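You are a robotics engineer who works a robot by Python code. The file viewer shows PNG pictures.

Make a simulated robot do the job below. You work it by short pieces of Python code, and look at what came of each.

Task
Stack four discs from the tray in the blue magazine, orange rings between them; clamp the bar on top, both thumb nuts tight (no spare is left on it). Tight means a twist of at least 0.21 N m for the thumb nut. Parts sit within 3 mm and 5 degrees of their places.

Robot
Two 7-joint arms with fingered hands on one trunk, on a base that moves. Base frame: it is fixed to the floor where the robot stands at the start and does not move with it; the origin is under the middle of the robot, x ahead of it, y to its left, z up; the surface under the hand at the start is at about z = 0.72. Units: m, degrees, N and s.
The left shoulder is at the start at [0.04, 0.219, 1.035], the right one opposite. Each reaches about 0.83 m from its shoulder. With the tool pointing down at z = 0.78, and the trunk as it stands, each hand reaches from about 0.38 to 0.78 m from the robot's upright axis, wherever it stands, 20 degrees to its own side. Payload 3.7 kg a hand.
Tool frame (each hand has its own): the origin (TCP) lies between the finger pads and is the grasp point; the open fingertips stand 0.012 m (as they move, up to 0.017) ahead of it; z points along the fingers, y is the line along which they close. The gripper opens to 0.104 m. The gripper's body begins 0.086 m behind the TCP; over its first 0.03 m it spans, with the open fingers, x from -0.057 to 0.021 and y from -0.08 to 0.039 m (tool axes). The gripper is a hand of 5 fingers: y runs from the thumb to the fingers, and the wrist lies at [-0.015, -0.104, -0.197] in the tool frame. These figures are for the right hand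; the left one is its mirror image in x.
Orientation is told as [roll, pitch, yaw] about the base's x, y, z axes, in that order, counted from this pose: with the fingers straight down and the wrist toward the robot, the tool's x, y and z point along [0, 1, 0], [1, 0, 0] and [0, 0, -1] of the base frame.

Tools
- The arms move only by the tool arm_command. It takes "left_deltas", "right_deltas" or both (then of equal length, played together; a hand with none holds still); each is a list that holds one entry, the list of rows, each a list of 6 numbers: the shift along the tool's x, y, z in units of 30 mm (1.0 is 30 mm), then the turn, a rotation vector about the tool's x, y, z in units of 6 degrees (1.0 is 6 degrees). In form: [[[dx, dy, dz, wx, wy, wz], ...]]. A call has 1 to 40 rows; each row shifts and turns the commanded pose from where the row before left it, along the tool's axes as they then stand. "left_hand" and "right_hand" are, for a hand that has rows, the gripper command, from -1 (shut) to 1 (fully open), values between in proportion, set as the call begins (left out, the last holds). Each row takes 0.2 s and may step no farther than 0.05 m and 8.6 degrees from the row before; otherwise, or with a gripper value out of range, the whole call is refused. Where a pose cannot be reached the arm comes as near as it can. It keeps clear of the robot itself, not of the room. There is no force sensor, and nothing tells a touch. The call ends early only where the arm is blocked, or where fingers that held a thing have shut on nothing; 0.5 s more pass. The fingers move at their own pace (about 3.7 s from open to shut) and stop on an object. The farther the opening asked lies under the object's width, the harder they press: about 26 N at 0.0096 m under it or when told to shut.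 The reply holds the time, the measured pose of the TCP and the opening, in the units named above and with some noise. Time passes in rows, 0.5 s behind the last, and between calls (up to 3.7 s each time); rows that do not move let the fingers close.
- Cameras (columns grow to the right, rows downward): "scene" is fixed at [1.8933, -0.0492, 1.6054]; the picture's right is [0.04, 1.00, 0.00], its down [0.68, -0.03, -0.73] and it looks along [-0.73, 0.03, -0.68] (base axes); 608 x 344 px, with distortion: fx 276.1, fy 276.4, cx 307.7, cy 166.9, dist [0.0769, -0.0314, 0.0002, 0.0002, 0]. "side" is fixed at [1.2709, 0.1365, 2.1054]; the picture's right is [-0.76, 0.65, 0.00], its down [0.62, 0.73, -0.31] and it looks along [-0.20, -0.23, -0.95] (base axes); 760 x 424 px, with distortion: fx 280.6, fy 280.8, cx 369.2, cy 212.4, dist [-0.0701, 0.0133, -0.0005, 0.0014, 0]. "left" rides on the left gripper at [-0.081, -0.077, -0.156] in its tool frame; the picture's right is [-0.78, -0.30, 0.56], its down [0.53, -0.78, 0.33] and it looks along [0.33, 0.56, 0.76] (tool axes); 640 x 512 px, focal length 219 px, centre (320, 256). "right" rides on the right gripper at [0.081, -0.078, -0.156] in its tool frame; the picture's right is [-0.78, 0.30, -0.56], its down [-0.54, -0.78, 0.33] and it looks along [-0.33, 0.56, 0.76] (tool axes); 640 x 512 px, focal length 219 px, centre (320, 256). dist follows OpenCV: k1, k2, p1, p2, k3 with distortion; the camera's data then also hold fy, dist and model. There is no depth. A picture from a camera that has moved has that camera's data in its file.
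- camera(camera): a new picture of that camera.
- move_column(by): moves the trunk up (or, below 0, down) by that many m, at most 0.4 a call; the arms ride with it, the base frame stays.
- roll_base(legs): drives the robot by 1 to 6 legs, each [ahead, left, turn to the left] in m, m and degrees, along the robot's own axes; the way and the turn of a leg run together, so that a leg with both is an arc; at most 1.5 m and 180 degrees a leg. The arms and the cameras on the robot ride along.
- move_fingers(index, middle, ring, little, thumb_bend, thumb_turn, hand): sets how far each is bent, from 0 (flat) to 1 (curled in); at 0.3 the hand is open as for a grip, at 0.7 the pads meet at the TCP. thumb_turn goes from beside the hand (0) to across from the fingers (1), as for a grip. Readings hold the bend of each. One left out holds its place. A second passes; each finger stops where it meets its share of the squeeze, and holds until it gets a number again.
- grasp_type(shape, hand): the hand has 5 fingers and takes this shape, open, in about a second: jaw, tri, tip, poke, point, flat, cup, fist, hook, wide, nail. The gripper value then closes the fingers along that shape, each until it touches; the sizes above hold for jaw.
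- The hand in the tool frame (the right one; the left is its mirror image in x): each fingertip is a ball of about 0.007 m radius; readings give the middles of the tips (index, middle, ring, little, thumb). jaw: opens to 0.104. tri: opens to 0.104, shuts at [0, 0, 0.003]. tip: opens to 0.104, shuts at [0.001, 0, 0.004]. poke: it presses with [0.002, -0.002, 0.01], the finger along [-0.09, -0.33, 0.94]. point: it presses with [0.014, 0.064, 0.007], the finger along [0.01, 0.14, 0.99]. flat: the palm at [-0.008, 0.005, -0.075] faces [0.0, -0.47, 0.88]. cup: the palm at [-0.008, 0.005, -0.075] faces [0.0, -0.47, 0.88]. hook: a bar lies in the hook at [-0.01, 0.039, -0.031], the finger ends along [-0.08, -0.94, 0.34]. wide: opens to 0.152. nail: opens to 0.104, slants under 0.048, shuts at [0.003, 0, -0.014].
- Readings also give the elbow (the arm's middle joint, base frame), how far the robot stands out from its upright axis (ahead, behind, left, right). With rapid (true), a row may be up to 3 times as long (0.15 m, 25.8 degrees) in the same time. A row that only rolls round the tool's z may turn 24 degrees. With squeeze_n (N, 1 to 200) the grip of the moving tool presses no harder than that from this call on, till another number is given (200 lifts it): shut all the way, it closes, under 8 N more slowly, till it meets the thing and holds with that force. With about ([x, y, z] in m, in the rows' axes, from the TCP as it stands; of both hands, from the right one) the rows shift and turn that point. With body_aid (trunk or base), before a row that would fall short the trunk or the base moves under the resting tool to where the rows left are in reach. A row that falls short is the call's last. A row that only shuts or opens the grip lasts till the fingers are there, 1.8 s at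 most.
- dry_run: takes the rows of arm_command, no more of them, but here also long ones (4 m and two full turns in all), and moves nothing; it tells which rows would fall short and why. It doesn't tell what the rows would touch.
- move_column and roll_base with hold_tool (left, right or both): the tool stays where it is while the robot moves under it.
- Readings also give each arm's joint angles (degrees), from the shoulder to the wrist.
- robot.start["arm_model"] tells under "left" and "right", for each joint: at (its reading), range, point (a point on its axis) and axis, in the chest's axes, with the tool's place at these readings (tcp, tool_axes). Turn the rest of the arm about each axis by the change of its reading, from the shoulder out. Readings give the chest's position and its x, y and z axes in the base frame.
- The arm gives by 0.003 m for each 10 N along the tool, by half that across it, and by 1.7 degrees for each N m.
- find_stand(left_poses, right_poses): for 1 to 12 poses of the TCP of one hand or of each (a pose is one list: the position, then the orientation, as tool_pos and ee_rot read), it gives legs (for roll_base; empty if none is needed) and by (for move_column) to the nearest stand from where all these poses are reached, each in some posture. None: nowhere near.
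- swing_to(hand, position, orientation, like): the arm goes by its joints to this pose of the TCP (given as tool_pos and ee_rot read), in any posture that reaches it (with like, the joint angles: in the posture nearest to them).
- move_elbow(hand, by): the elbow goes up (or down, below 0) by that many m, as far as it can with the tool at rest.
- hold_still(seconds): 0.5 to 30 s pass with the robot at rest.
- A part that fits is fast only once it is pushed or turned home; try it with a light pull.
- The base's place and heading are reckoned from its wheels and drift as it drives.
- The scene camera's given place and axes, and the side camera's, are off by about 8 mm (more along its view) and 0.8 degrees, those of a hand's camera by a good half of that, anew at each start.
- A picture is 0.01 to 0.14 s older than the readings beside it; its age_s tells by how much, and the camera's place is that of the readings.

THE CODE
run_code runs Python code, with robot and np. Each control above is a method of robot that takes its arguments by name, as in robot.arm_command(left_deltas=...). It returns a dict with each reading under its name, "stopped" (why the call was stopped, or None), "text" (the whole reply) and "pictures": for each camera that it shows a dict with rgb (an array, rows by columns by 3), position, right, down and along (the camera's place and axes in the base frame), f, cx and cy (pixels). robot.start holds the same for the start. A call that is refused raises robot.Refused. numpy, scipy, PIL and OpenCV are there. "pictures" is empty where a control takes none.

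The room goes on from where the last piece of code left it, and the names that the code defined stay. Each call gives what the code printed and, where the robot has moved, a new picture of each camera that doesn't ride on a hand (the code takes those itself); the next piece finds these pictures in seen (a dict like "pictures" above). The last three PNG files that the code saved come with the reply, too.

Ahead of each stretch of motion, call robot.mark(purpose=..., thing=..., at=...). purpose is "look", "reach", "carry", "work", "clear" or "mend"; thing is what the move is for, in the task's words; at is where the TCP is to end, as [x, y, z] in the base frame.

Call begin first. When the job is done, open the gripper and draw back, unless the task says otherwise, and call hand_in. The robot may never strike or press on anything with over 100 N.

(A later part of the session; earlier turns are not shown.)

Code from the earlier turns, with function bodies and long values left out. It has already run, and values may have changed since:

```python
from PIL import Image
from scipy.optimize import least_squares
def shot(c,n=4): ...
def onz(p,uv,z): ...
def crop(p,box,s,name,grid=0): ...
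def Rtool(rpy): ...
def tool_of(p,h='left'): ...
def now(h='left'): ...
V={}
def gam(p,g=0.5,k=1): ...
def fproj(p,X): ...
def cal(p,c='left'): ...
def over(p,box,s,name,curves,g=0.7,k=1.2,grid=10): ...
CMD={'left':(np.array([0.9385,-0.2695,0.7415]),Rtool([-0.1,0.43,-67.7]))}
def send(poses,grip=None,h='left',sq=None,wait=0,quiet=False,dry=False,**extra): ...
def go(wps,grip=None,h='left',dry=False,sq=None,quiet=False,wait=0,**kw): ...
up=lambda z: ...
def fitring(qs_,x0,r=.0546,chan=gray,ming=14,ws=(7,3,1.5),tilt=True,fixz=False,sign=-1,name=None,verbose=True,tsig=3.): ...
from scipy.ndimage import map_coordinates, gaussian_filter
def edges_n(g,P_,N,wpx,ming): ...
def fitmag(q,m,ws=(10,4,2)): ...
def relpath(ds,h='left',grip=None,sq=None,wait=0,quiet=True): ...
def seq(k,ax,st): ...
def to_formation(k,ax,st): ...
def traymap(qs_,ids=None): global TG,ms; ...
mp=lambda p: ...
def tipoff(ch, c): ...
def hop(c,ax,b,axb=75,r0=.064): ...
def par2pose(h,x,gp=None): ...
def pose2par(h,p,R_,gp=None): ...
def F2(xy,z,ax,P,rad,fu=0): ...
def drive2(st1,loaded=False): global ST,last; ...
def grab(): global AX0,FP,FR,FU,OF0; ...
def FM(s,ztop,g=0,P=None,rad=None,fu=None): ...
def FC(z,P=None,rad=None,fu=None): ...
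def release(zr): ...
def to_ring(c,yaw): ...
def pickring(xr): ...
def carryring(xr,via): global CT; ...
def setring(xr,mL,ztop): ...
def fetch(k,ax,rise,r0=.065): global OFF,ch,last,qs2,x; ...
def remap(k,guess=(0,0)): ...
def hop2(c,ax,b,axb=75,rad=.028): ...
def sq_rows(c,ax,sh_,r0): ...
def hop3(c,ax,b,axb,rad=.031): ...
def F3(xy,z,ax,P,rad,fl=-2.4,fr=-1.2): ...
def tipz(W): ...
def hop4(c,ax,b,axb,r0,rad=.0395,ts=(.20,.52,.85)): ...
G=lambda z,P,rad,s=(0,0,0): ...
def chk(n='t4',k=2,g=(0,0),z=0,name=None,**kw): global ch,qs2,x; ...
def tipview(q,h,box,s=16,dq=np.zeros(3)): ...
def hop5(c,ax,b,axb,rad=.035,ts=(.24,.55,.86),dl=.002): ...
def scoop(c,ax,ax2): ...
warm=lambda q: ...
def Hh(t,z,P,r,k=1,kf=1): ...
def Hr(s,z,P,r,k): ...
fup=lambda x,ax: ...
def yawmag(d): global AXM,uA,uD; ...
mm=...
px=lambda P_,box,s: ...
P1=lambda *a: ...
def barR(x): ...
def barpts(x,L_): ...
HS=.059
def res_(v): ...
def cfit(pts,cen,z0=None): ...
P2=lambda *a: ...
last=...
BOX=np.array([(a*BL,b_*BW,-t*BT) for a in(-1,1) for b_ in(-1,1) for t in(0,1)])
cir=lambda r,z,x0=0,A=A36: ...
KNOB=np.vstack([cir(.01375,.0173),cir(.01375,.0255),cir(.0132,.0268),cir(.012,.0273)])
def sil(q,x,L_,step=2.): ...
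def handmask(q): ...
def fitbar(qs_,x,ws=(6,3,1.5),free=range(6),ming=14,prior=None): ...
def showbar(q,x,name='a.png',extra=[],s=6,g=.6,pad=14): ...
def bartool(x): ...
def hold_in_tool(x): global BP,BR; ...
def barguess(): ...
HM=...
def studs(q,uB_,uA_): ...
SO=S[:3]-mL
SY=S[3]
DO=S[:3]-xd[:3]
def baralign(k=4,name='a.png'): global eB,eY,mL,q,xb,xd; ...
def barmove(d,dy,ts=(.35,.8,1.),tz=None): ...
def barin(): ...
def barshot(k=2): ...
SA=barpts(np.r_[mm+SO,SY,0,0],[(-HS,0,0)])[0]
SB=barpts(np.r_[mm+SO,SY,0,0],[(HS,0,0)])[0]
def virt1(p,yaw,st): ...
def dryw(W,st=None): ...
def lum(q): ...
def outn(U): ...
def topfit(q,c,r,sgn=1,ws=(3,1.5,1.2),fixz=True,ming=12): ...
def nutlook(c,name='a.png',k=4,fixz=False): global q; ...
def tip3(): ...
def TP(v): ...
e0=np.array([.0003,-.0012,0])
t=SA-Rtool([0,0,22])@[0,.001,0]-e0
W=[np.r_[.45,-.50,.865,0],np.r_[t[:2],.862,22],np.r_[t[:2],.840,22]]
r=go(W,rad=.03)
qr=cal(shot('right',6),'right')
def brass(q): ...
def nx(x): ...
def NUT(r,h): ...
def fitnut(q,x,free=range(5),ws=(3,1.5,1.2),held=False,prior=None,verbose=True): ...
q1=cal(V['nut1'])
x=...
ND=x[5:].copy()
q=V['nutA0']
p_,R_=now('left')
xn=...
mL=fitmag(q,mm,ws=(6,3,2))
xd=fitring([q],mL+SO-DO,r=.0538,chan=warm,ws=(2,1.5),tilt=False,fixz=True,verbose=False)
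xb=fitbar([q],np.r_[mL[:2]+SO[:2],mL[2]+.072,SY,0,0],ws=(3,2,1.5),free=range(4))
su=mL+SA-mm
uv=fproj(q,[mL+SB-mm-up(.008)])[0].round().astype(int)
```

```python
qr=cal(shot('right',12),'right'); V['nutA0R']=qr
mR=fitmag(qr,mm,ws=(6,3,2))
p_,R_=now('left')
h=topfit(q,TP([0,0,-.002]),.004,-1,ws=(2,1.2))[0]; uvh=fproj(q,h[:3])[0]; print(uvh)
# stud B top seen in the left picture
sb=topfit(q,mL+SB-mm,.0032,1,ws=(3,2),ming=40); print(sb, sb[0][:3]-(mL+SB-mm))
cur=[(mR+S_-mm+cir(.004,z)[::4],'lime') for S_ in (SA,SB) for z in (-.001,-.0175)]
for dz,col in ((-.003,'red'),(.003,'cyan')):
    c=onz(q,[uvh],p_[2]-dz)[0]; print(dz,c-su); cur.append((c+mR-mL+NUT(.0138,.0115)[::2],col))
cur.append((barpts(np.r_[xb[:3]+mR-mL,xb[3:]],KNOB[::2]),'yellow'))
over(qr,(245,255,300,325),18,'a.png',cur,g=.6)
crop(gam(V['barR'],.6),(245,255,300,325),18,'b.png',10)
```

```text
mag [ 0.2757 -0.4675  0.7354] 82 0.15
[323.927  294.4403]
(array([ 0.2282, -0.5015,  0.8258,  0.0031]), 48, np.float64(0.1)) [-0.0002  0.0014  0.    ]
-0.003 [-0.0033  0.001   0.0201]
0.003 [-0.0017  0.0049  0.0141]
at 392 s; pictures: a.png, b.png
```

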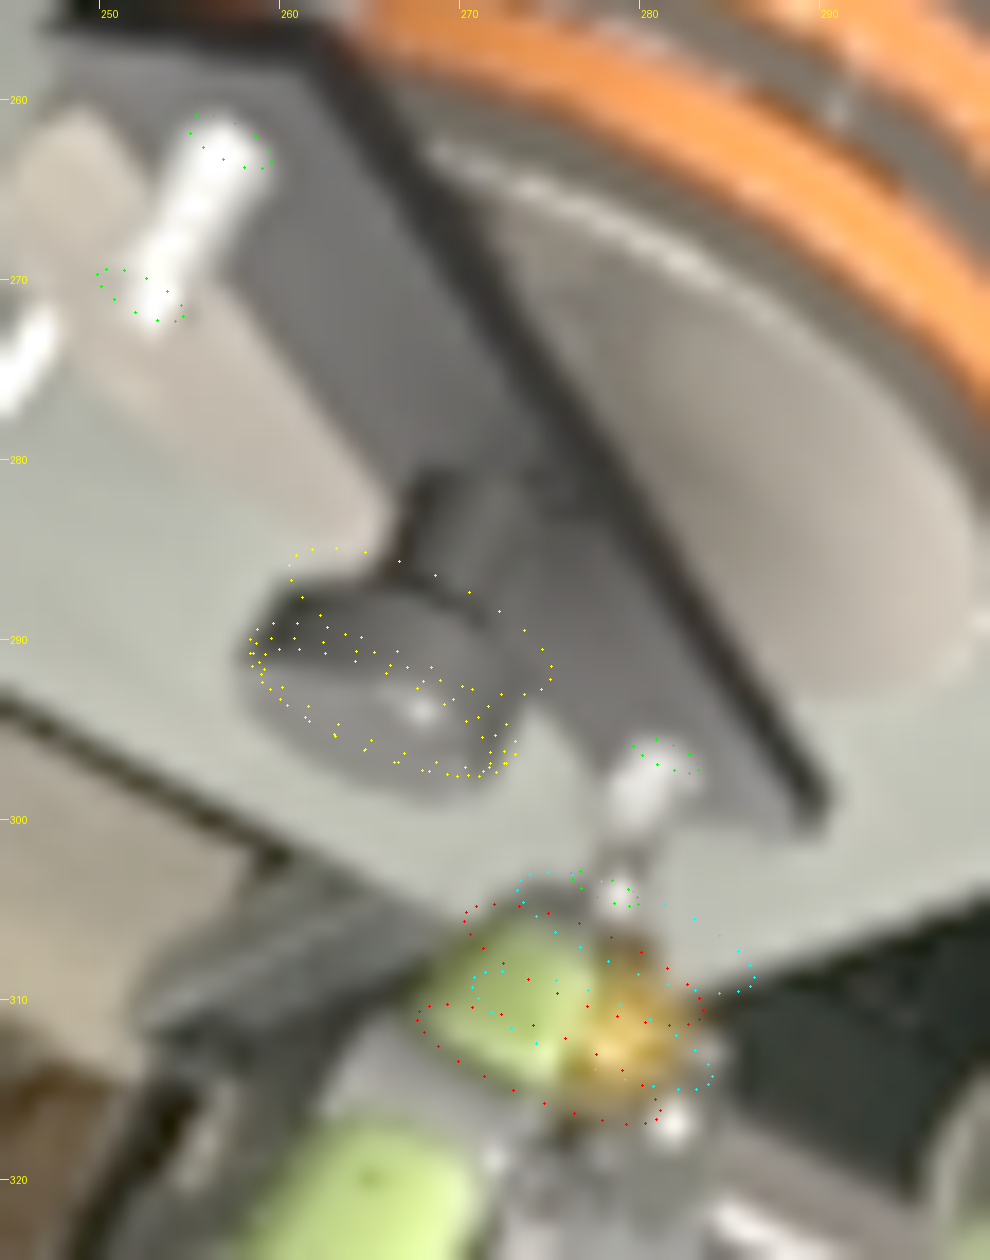

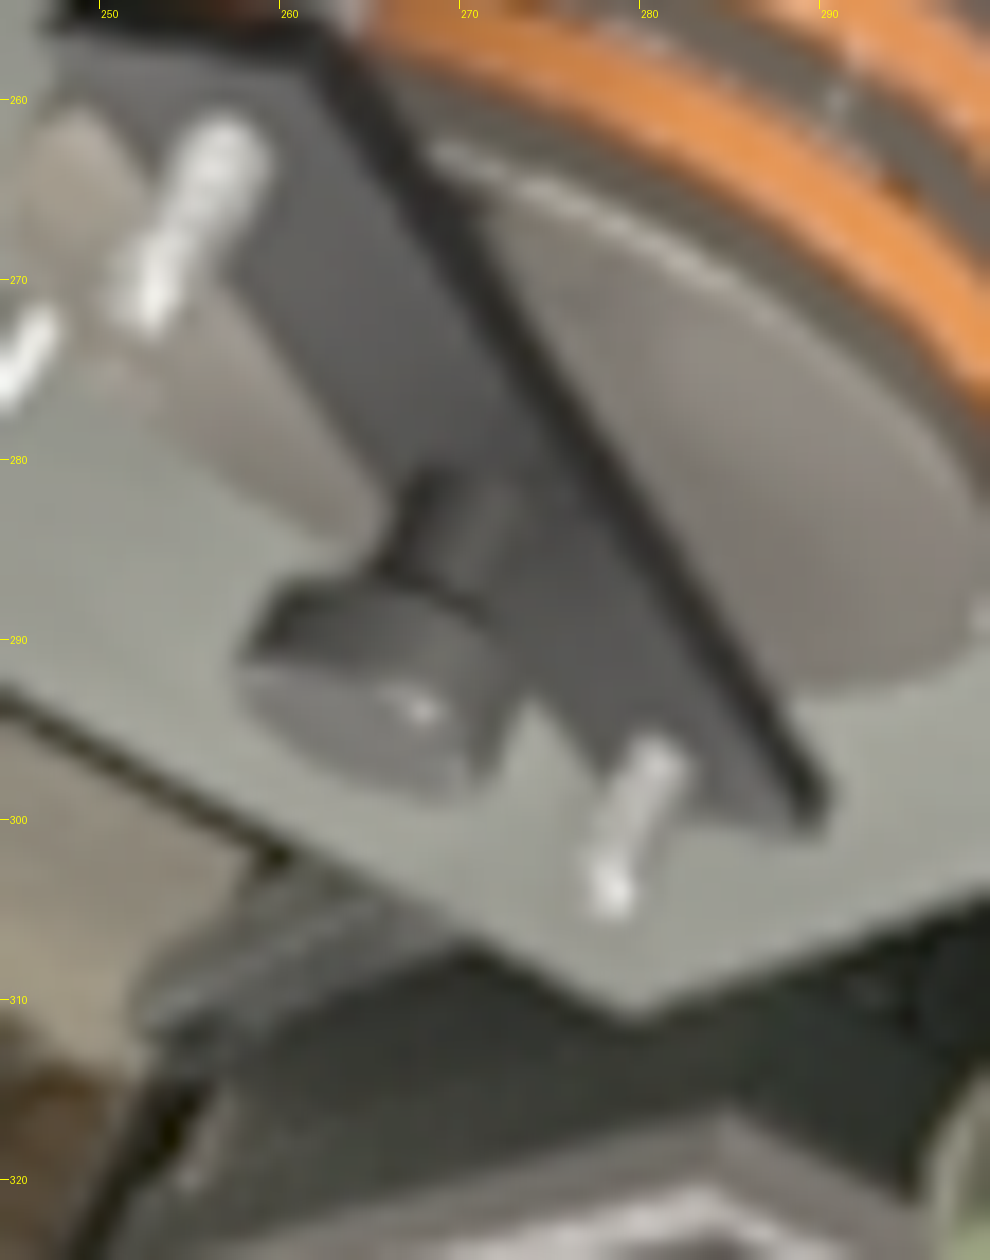

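```python
NZ=-.003; SOFF={'A':np.array([-.0006,.0012,0])+SA-mm,'B':np.array([-.0002,.0012,0])+SB-mm}
def nutalign(s='A',name='a.png',k=4):
    global q,mL,eN,cN,su
    q=cal(shot('left',k)); p_,R_=now('left'); mL=fitmag(q,mm,ws=(6,3,2)); su=mL+SOFF[s]
    h=topfit(q,TP([-.0008,-.0003,NZ]),.004,-1,ws=(3,2,1.2),ming=8); cN=h[0][:3]; eN=cN-su
    print('   nut top in tool',(R_.T@(cN-p_)*1e3).round(1),h[1:],'px',fproj(q,cN).round(1),' nut top - stud top',(eN*1e3).round(1))
    if name: over(q,(295,255,375,335),12,name,[(cN+NUT(.0138,.0115),'red'),(su+cir(.0031,0)[::4],'lime'),(su+cir(.004,-.0175)[::3],'lime')])
def sideview(name='b.png',box=(245,255,300,325),k=8):
    global qr
    qr=cal(shot('right',k),'right'); im=crop(gam(qr,.6),box,14,name,0); im.rotate(201,Image.BICUBIC,expand=True).save(name)
d=np.array([.0027,.0002,-.0065]); relpath([d*[a,a,b] for a,b in((.6,.35),(1,.75),(1,1))])
nutalign(); sideview()
```

```text
!! left joints allow a turn about the tool's z of [170.0, -170.0]
  rows 3 err mm [-0.  -0.7  3.8] deg(tool) [-0.25 -0.03  0.53] w 0.0215
   mag [ 0.2762 -0.4678  0.7363] 58 0.15
   nut top in tool [-0.3 -0.6 -3. ] (48, np.float64(0.07)) px [[323.8 294.5]]  nut top - stud top [ 1.1 -0.2 14.7]
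at 394 s; pictures: scene, side, a.png, b.png
```

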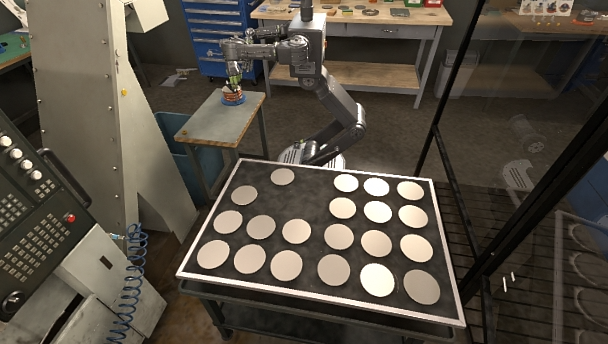

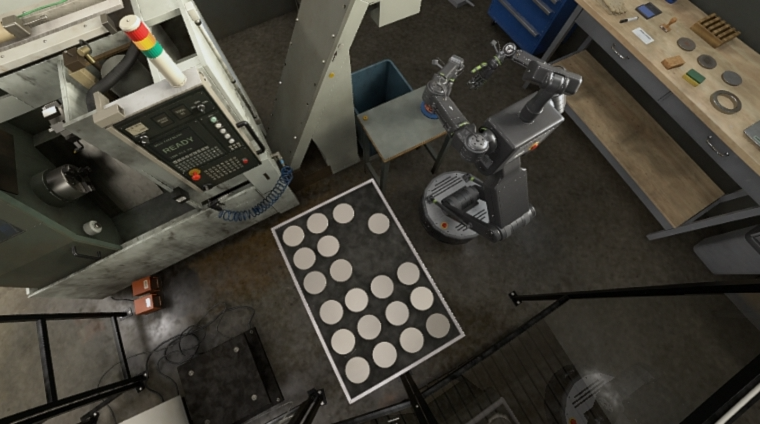

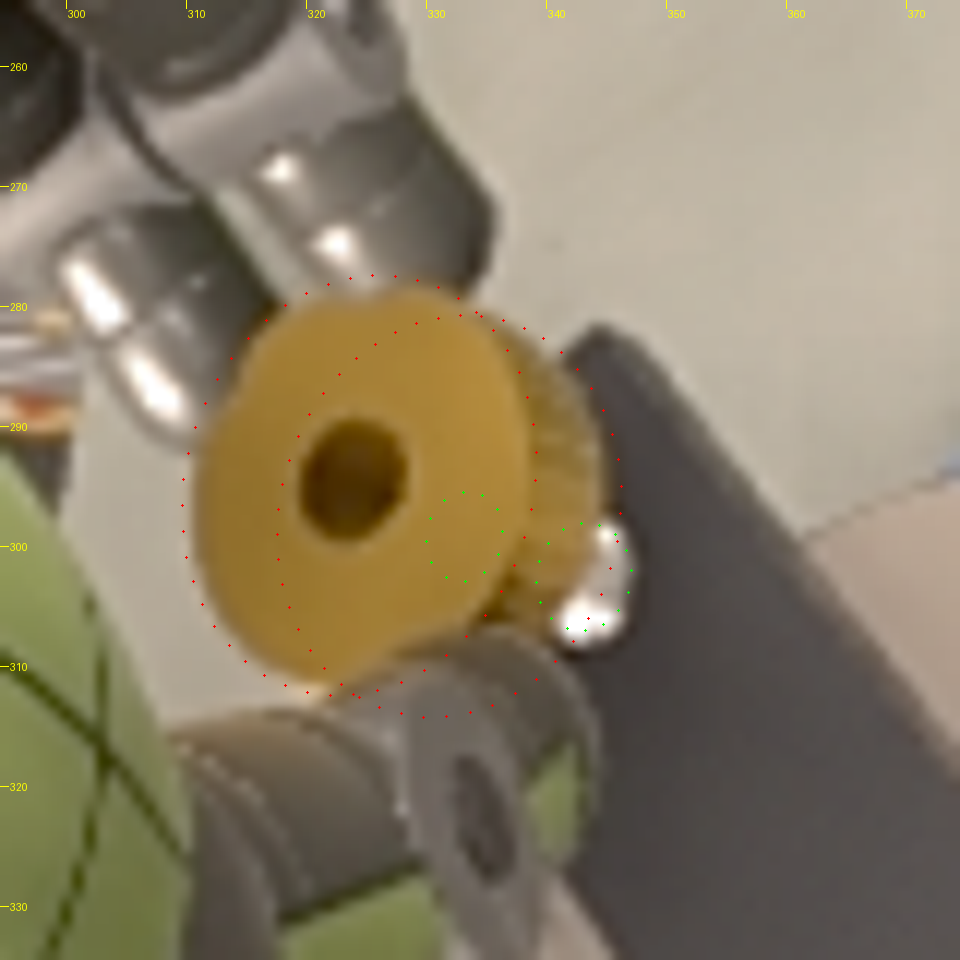

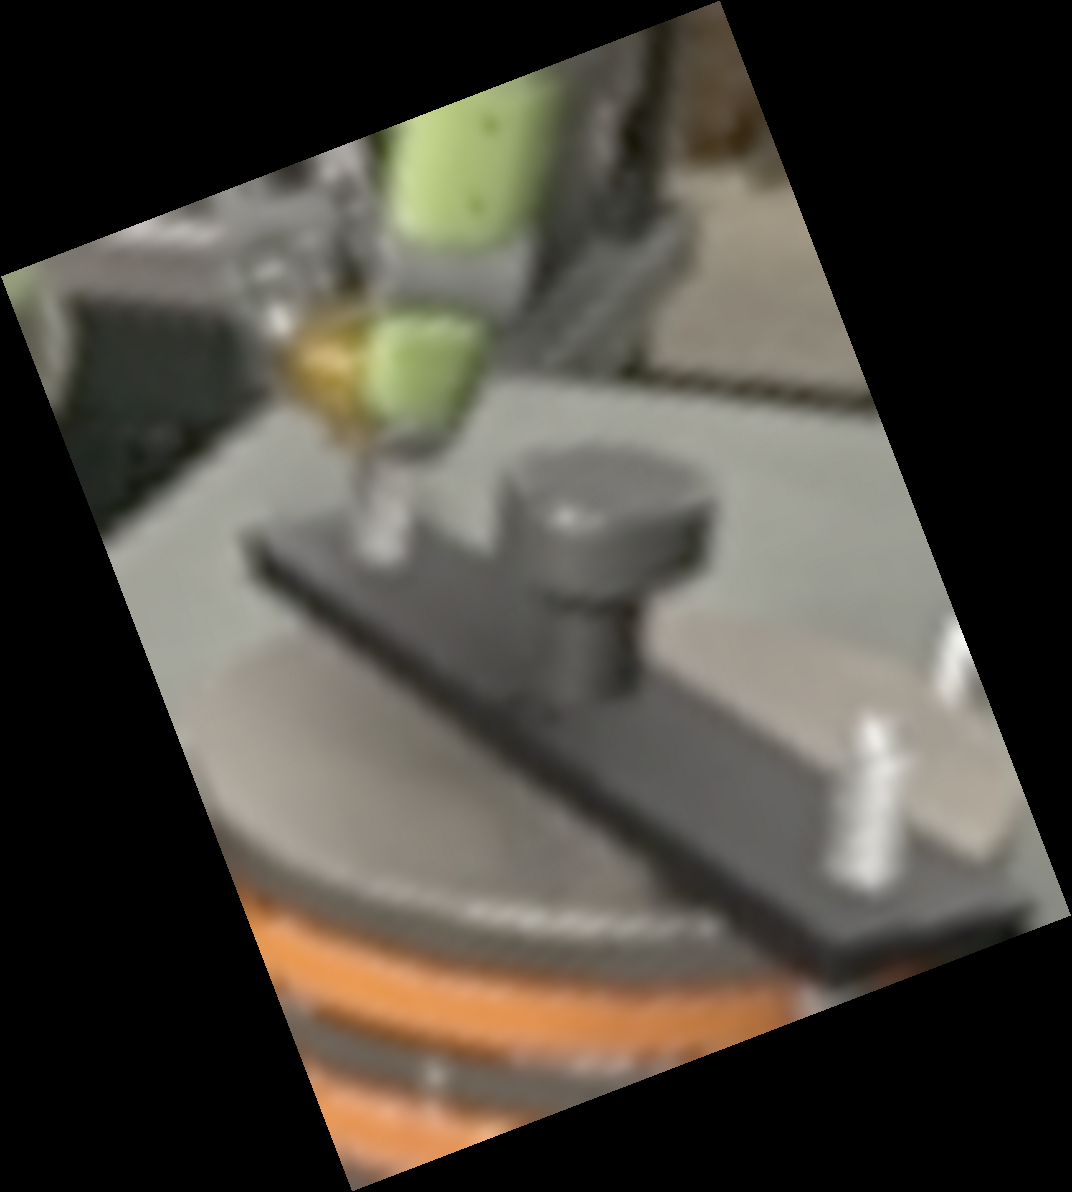

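```python
d=np.array([-.0012,0,-.0068]); relpath([d*[a,a,b] for a,b in((.8,.3),(1,.6),(1,.85),(1,1))])
nutalign(); sideview()
```

```text
!! left joints allow a turn about the tool's z of [170.0, -170.0]
  rows 4 err mm [ 0.4 -1.4  3.9] deg(tool) [-0.3   0.    0.47] w 0.0215
   mag [ 0.2758 -0.468   0.7368] 57 0.09
   nut top in tool [-0.2 -0.6 -3. ] (38, np.float64(0.07)) px [[323.7 294.6]]  nut top - stud top [ 0.7 -0.6  7.4]
at 395 s; pictures: scene, side, a.png, b.png
```

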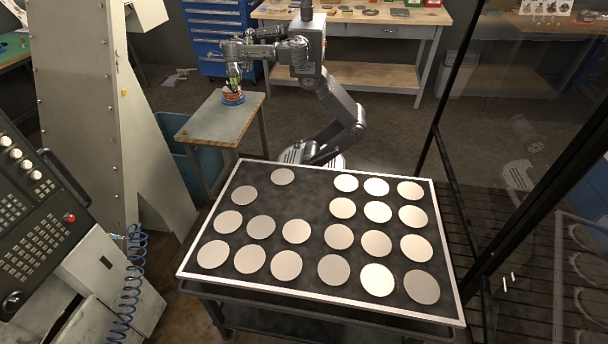

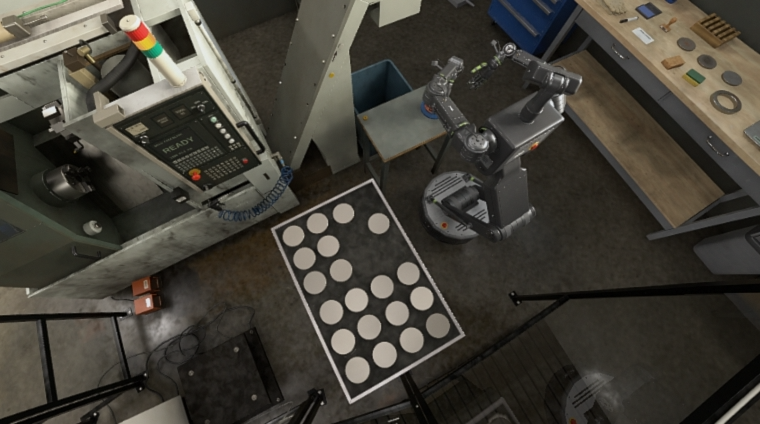

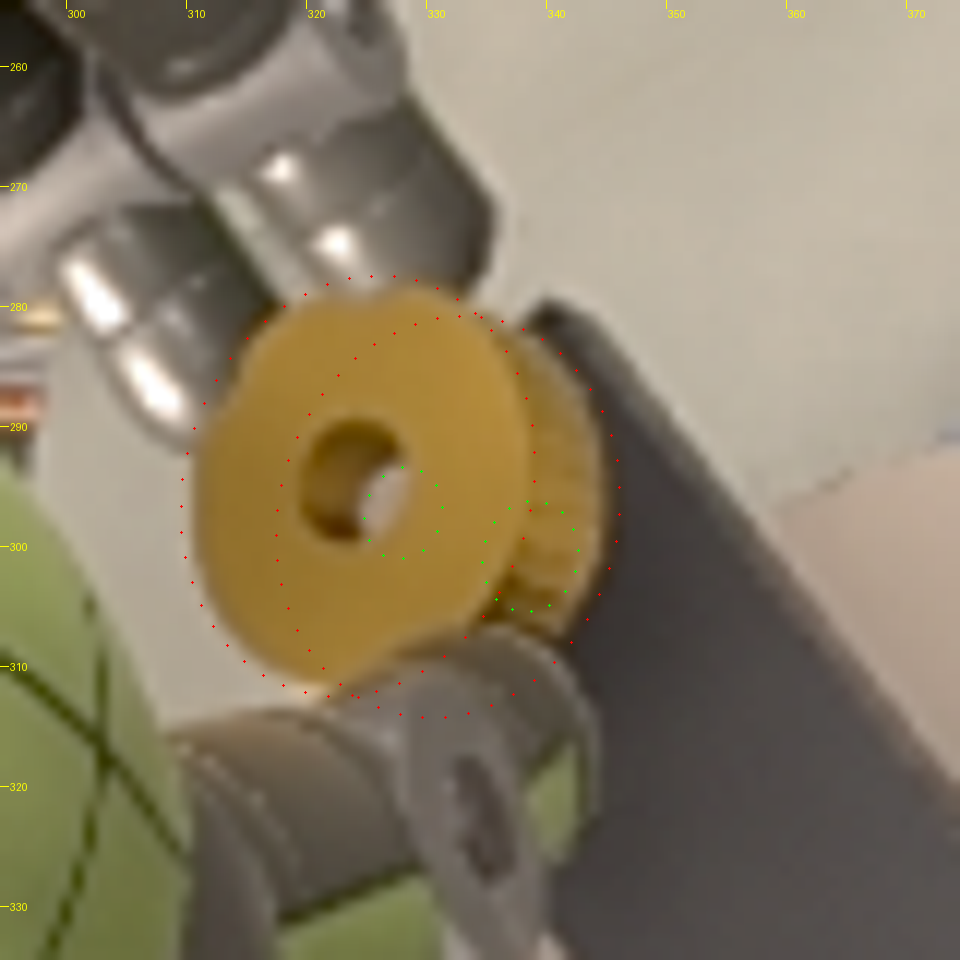

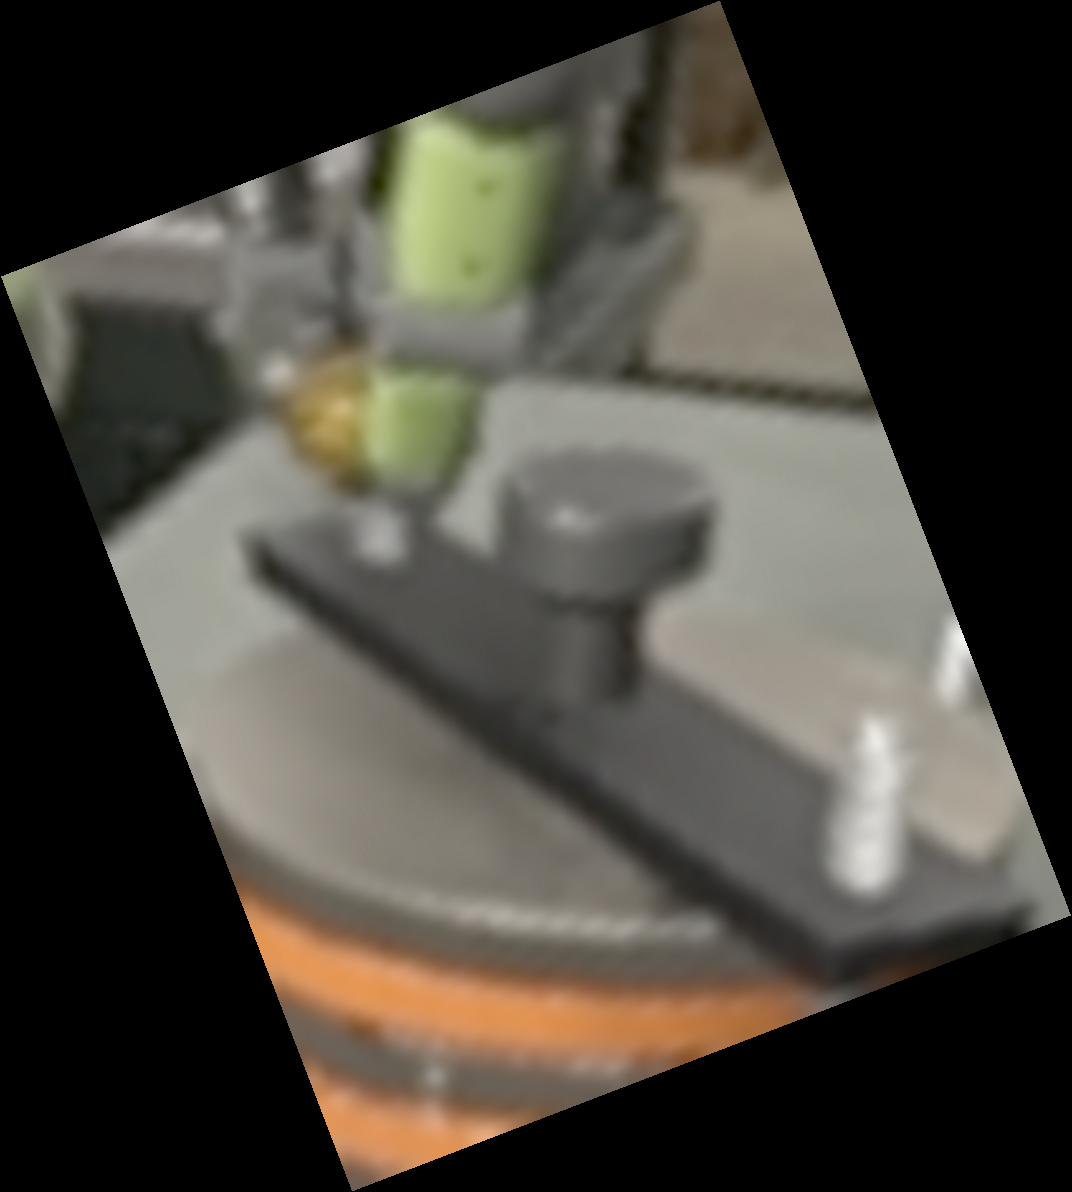

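```python
d=np.array([-.0003,.0003,-.003]); relpath([d*.5,d])
nutalign(); print(last['left_fingertips'])
```

```text
!! left joints allow a turn about the tool's z of [170.0, -170.0]
  rows 2 err mm [ 0.2 -1.5  2.4] deg(tool) [-0.24  0.04  0.46] w 0.0215
   mag [ 0.2757 -0.4678  0.7355] 55 0.12
   nut top in tool [-0.4 -1.  -3. ] (34, np.float64(0.06)) px [[324.1 294.9]]  nut top - stud top [-0.  -0.9  4.2]
[[-0.0073, 0.0165, 0.0033], [0.0095, 0.0155, 0.0025], [0.0245, -0.004, -0.0668], [0.0362, -0.0051, -0.0709], [0.0003, -0.0185, 0.0024]]
at 395 s; pictures: scene, side, a.png
```

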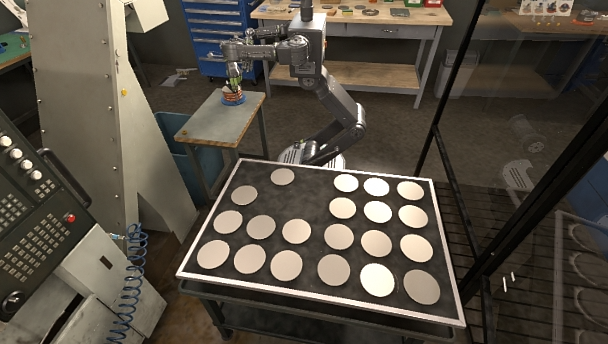

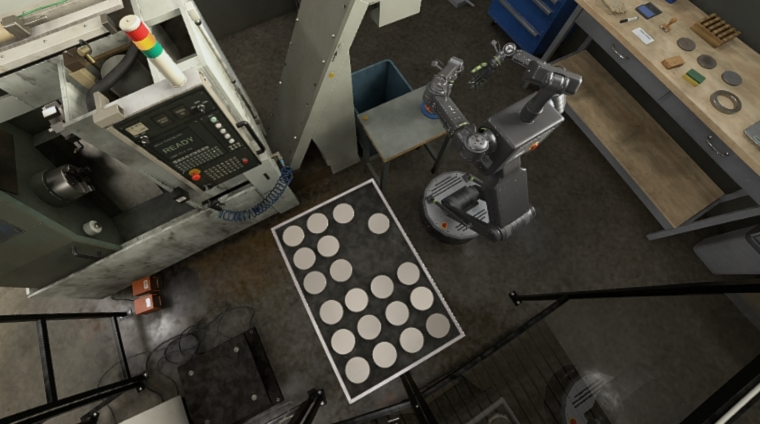

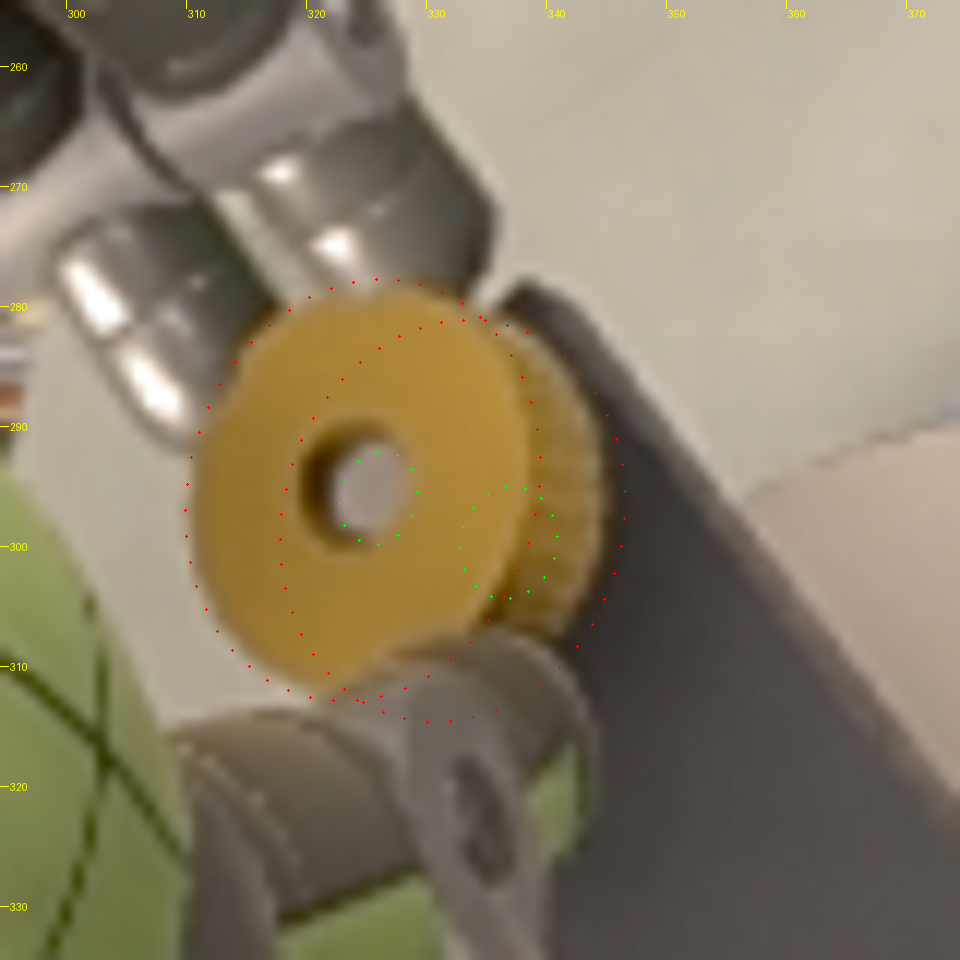

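```python
d=np.array([0,.0003,-.004]); relpath([d*.4,d*.8,d])
nutalign(); print(last['left_fingertips'])
```

```text
!! left joints allow a turn about the tool's z of [180.0, -170.0]
  rows 3 err mm [ 0.2 -1.5  5.9] deg(tool) [-0.18 -0.15  0.52] w 0.0219
   mag [ 0.2754 -0.4679  0.7363] 55 0.11
   nut top in tool [ 0.2 -0.9 -3. ] (35, np.float64(0.18)) px [[323.4 295.1]]  nut top - stud top [0.2 0.1 3. ]
[[-0.0079, 0.0156, 0.0033], [0.0095, 0.0155, 0.0025], [0.0245, -0.004, -0.0668], [0.0362, -0.0051, -0.0709], [0.0003, -0.0185, 0.0024]]
at 396 s; pictures: scene, side, a.png
```

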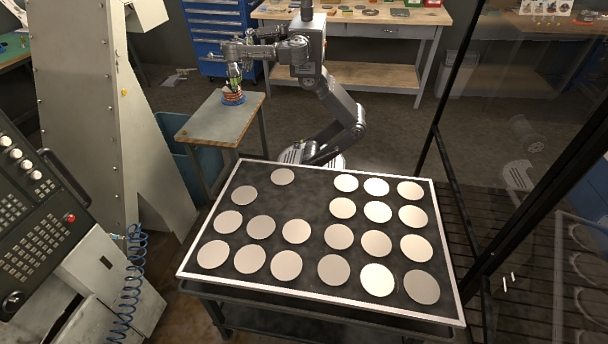

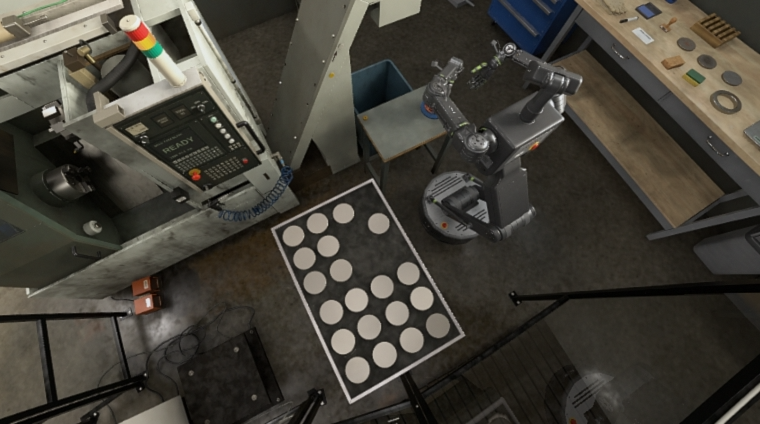

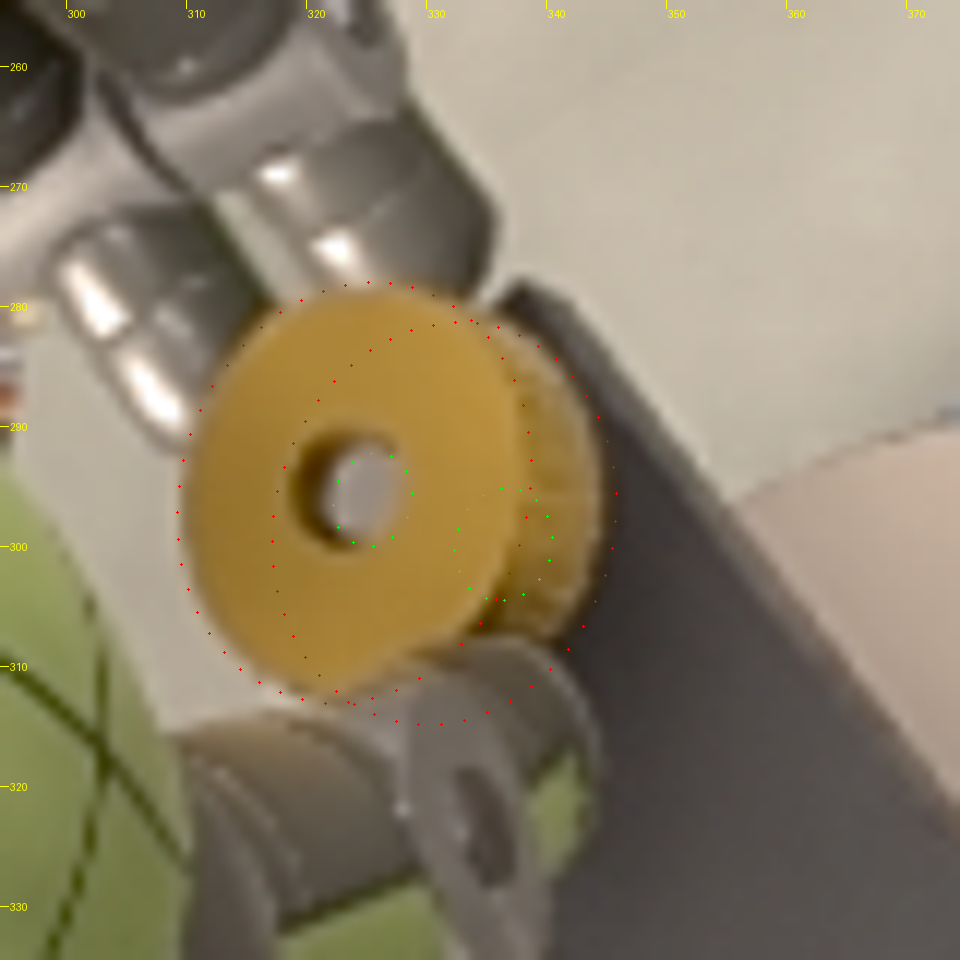

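```python
NTv=np.array([-.0002,-.0008,0]); YAW=22.
C0=CMD['left'][0]+CMD['left'][1]@NTv; print(C0)
CT={22:C0+up(.0),-134:C0+[.001,.0021,.0012]}
def Cof(y):
    k=sorted(CT); return np.array([np.interp(y,k,[CT[i][j] for i in k]) for j in range(3)])
ZO=0.
def prof(tot,st):
    n=1
    while True:
        w=np.array([min(1,(k+1)/2.5,(n-k)/2.5) for k in range(n)])
        if w.sum()*st>=abs(tot): return np.cumsum(w)/w.sum()
        n+=1
def turn(y1,z1,st=8.5,grip=None,sq=None,pre=0,dry=False,zf=None):
    global YAW,ZO
    ps=[]; p0,R0_=CMD['left']; e0=p0-(Cof(YAW)+up(ZO)-R0_@NTv); T=prof(y1-YAW,st)
    for i,t in enumerate(T):
        y=YAW+(y1-YAW)*t; R_=Rtool([0,0,y]); ps.append((Cof(y)+up(ZO+(z1-ZO)*(zf(t) if zf else t))-R_@NTv+e0*max(0,1-(i+1)/min(3,len(T))),R_))
    r=send([CMD['left']]*pre+ps,grip=grip,sq=sq,quiet=True,dry=dry)
    if not dry: YAW,ZO=y1,z1; print('   t',r['time'],'q',r['left_joint angles'])
    return r
robot.mark(purpose="work",thing="thumb nut",at=(SA-up(.009)).tolist())
turn(-60,.0008,zf=lambda t:min(1,5*t))
nutalign(); sideview()
```

```text
[ 0.3235 -0.4328  0.8197]
  !! left joints allow a turn about the tool's z of [90.0, -250.0]
  rows 12 err mm [ 1.3 -0.4  4.3] deg(tool) [0.08 0.07 0.03] w 0.0217
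   t 398.7 q [95.4, 9.5, -113.8, 102.6, -117.5, 91.6, -45.5]
   mag [ 0.2763 -0.4653  0.7354] 66 0.1
   nut top in tool [-0.6 -1.1 -3. ] (43, np.float64(0.08)) px [[324.3 294.9]]  nut top - stud top [ 0.7 -0.7  3.7]
at 399 s; pictures: scene, side, a.png, b.png
```

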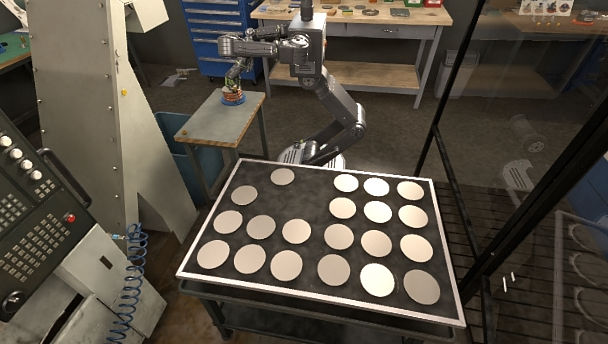

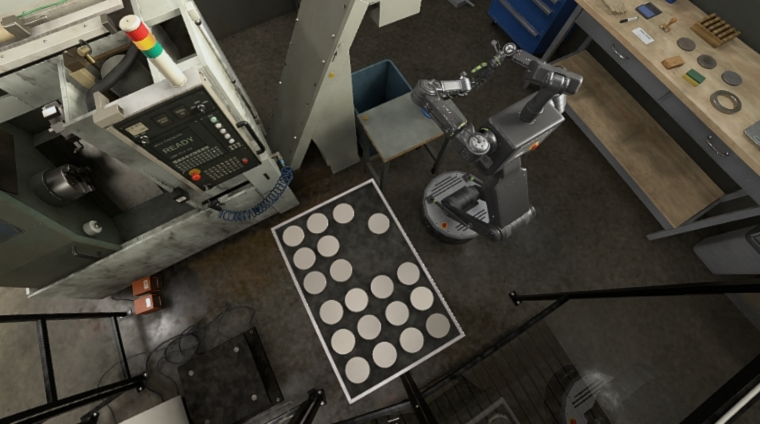

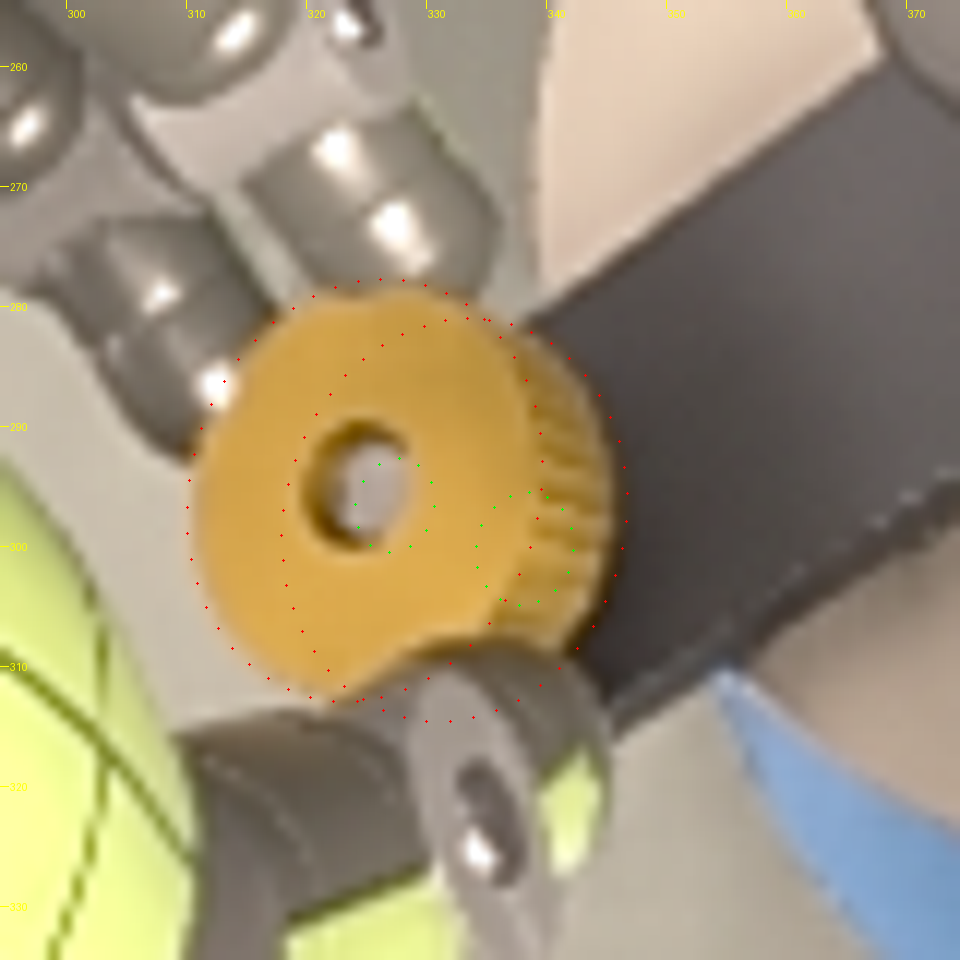

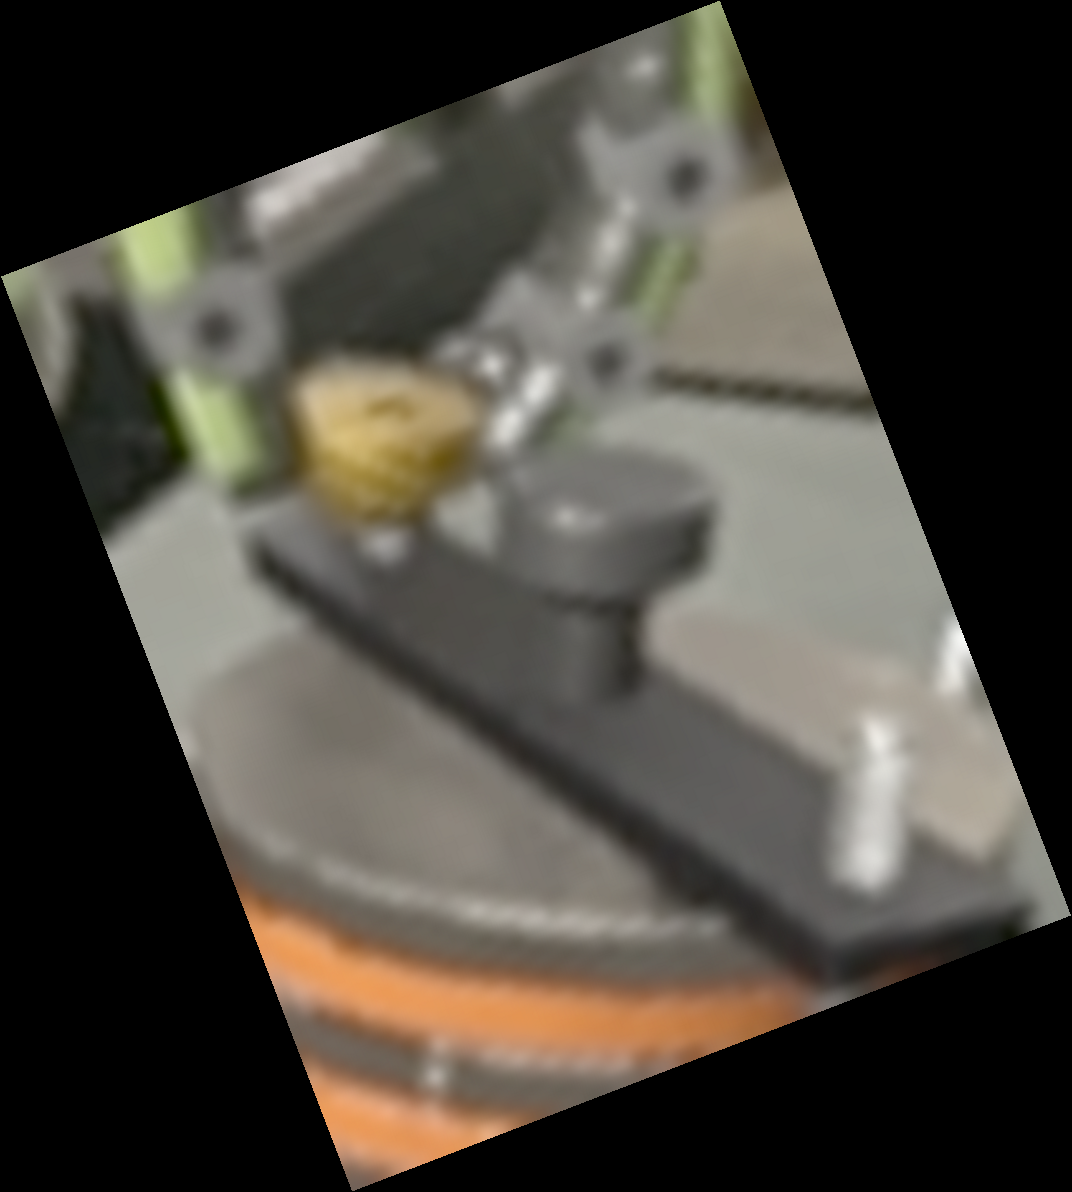

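```python
V['A_82']=q; V['A_82R']=qr; TURNED=82
turn(-146,.0006,st=11); TURNED+=86
nutalign(); sideview(); V['A_168']=q; V['A_168R']=qr
```

```text
!! left joints allow a turn about the tool's z of [10.0, -330.0]
  rows 10 err mm [ 2.2 -2.1  4.5] deg(tool) [ 0.03  0.1  -0.1 ] w 0.0213
   t 401.2 q [104.1, 29.2, -126.2, 109.5, -121.3, 29.0, -127.5]
   mag [ 0.2787 -0.4663  0.7368] 60 0.21
   nut top in tool [-0.6 -1.3 -3. ] (32, np.float64(0.07)) px [[324.5 295.1]]  nut top - stud top [0.4 0.2 2.8]
at 401 s; pictures: scene, side, a.png, b.png
```

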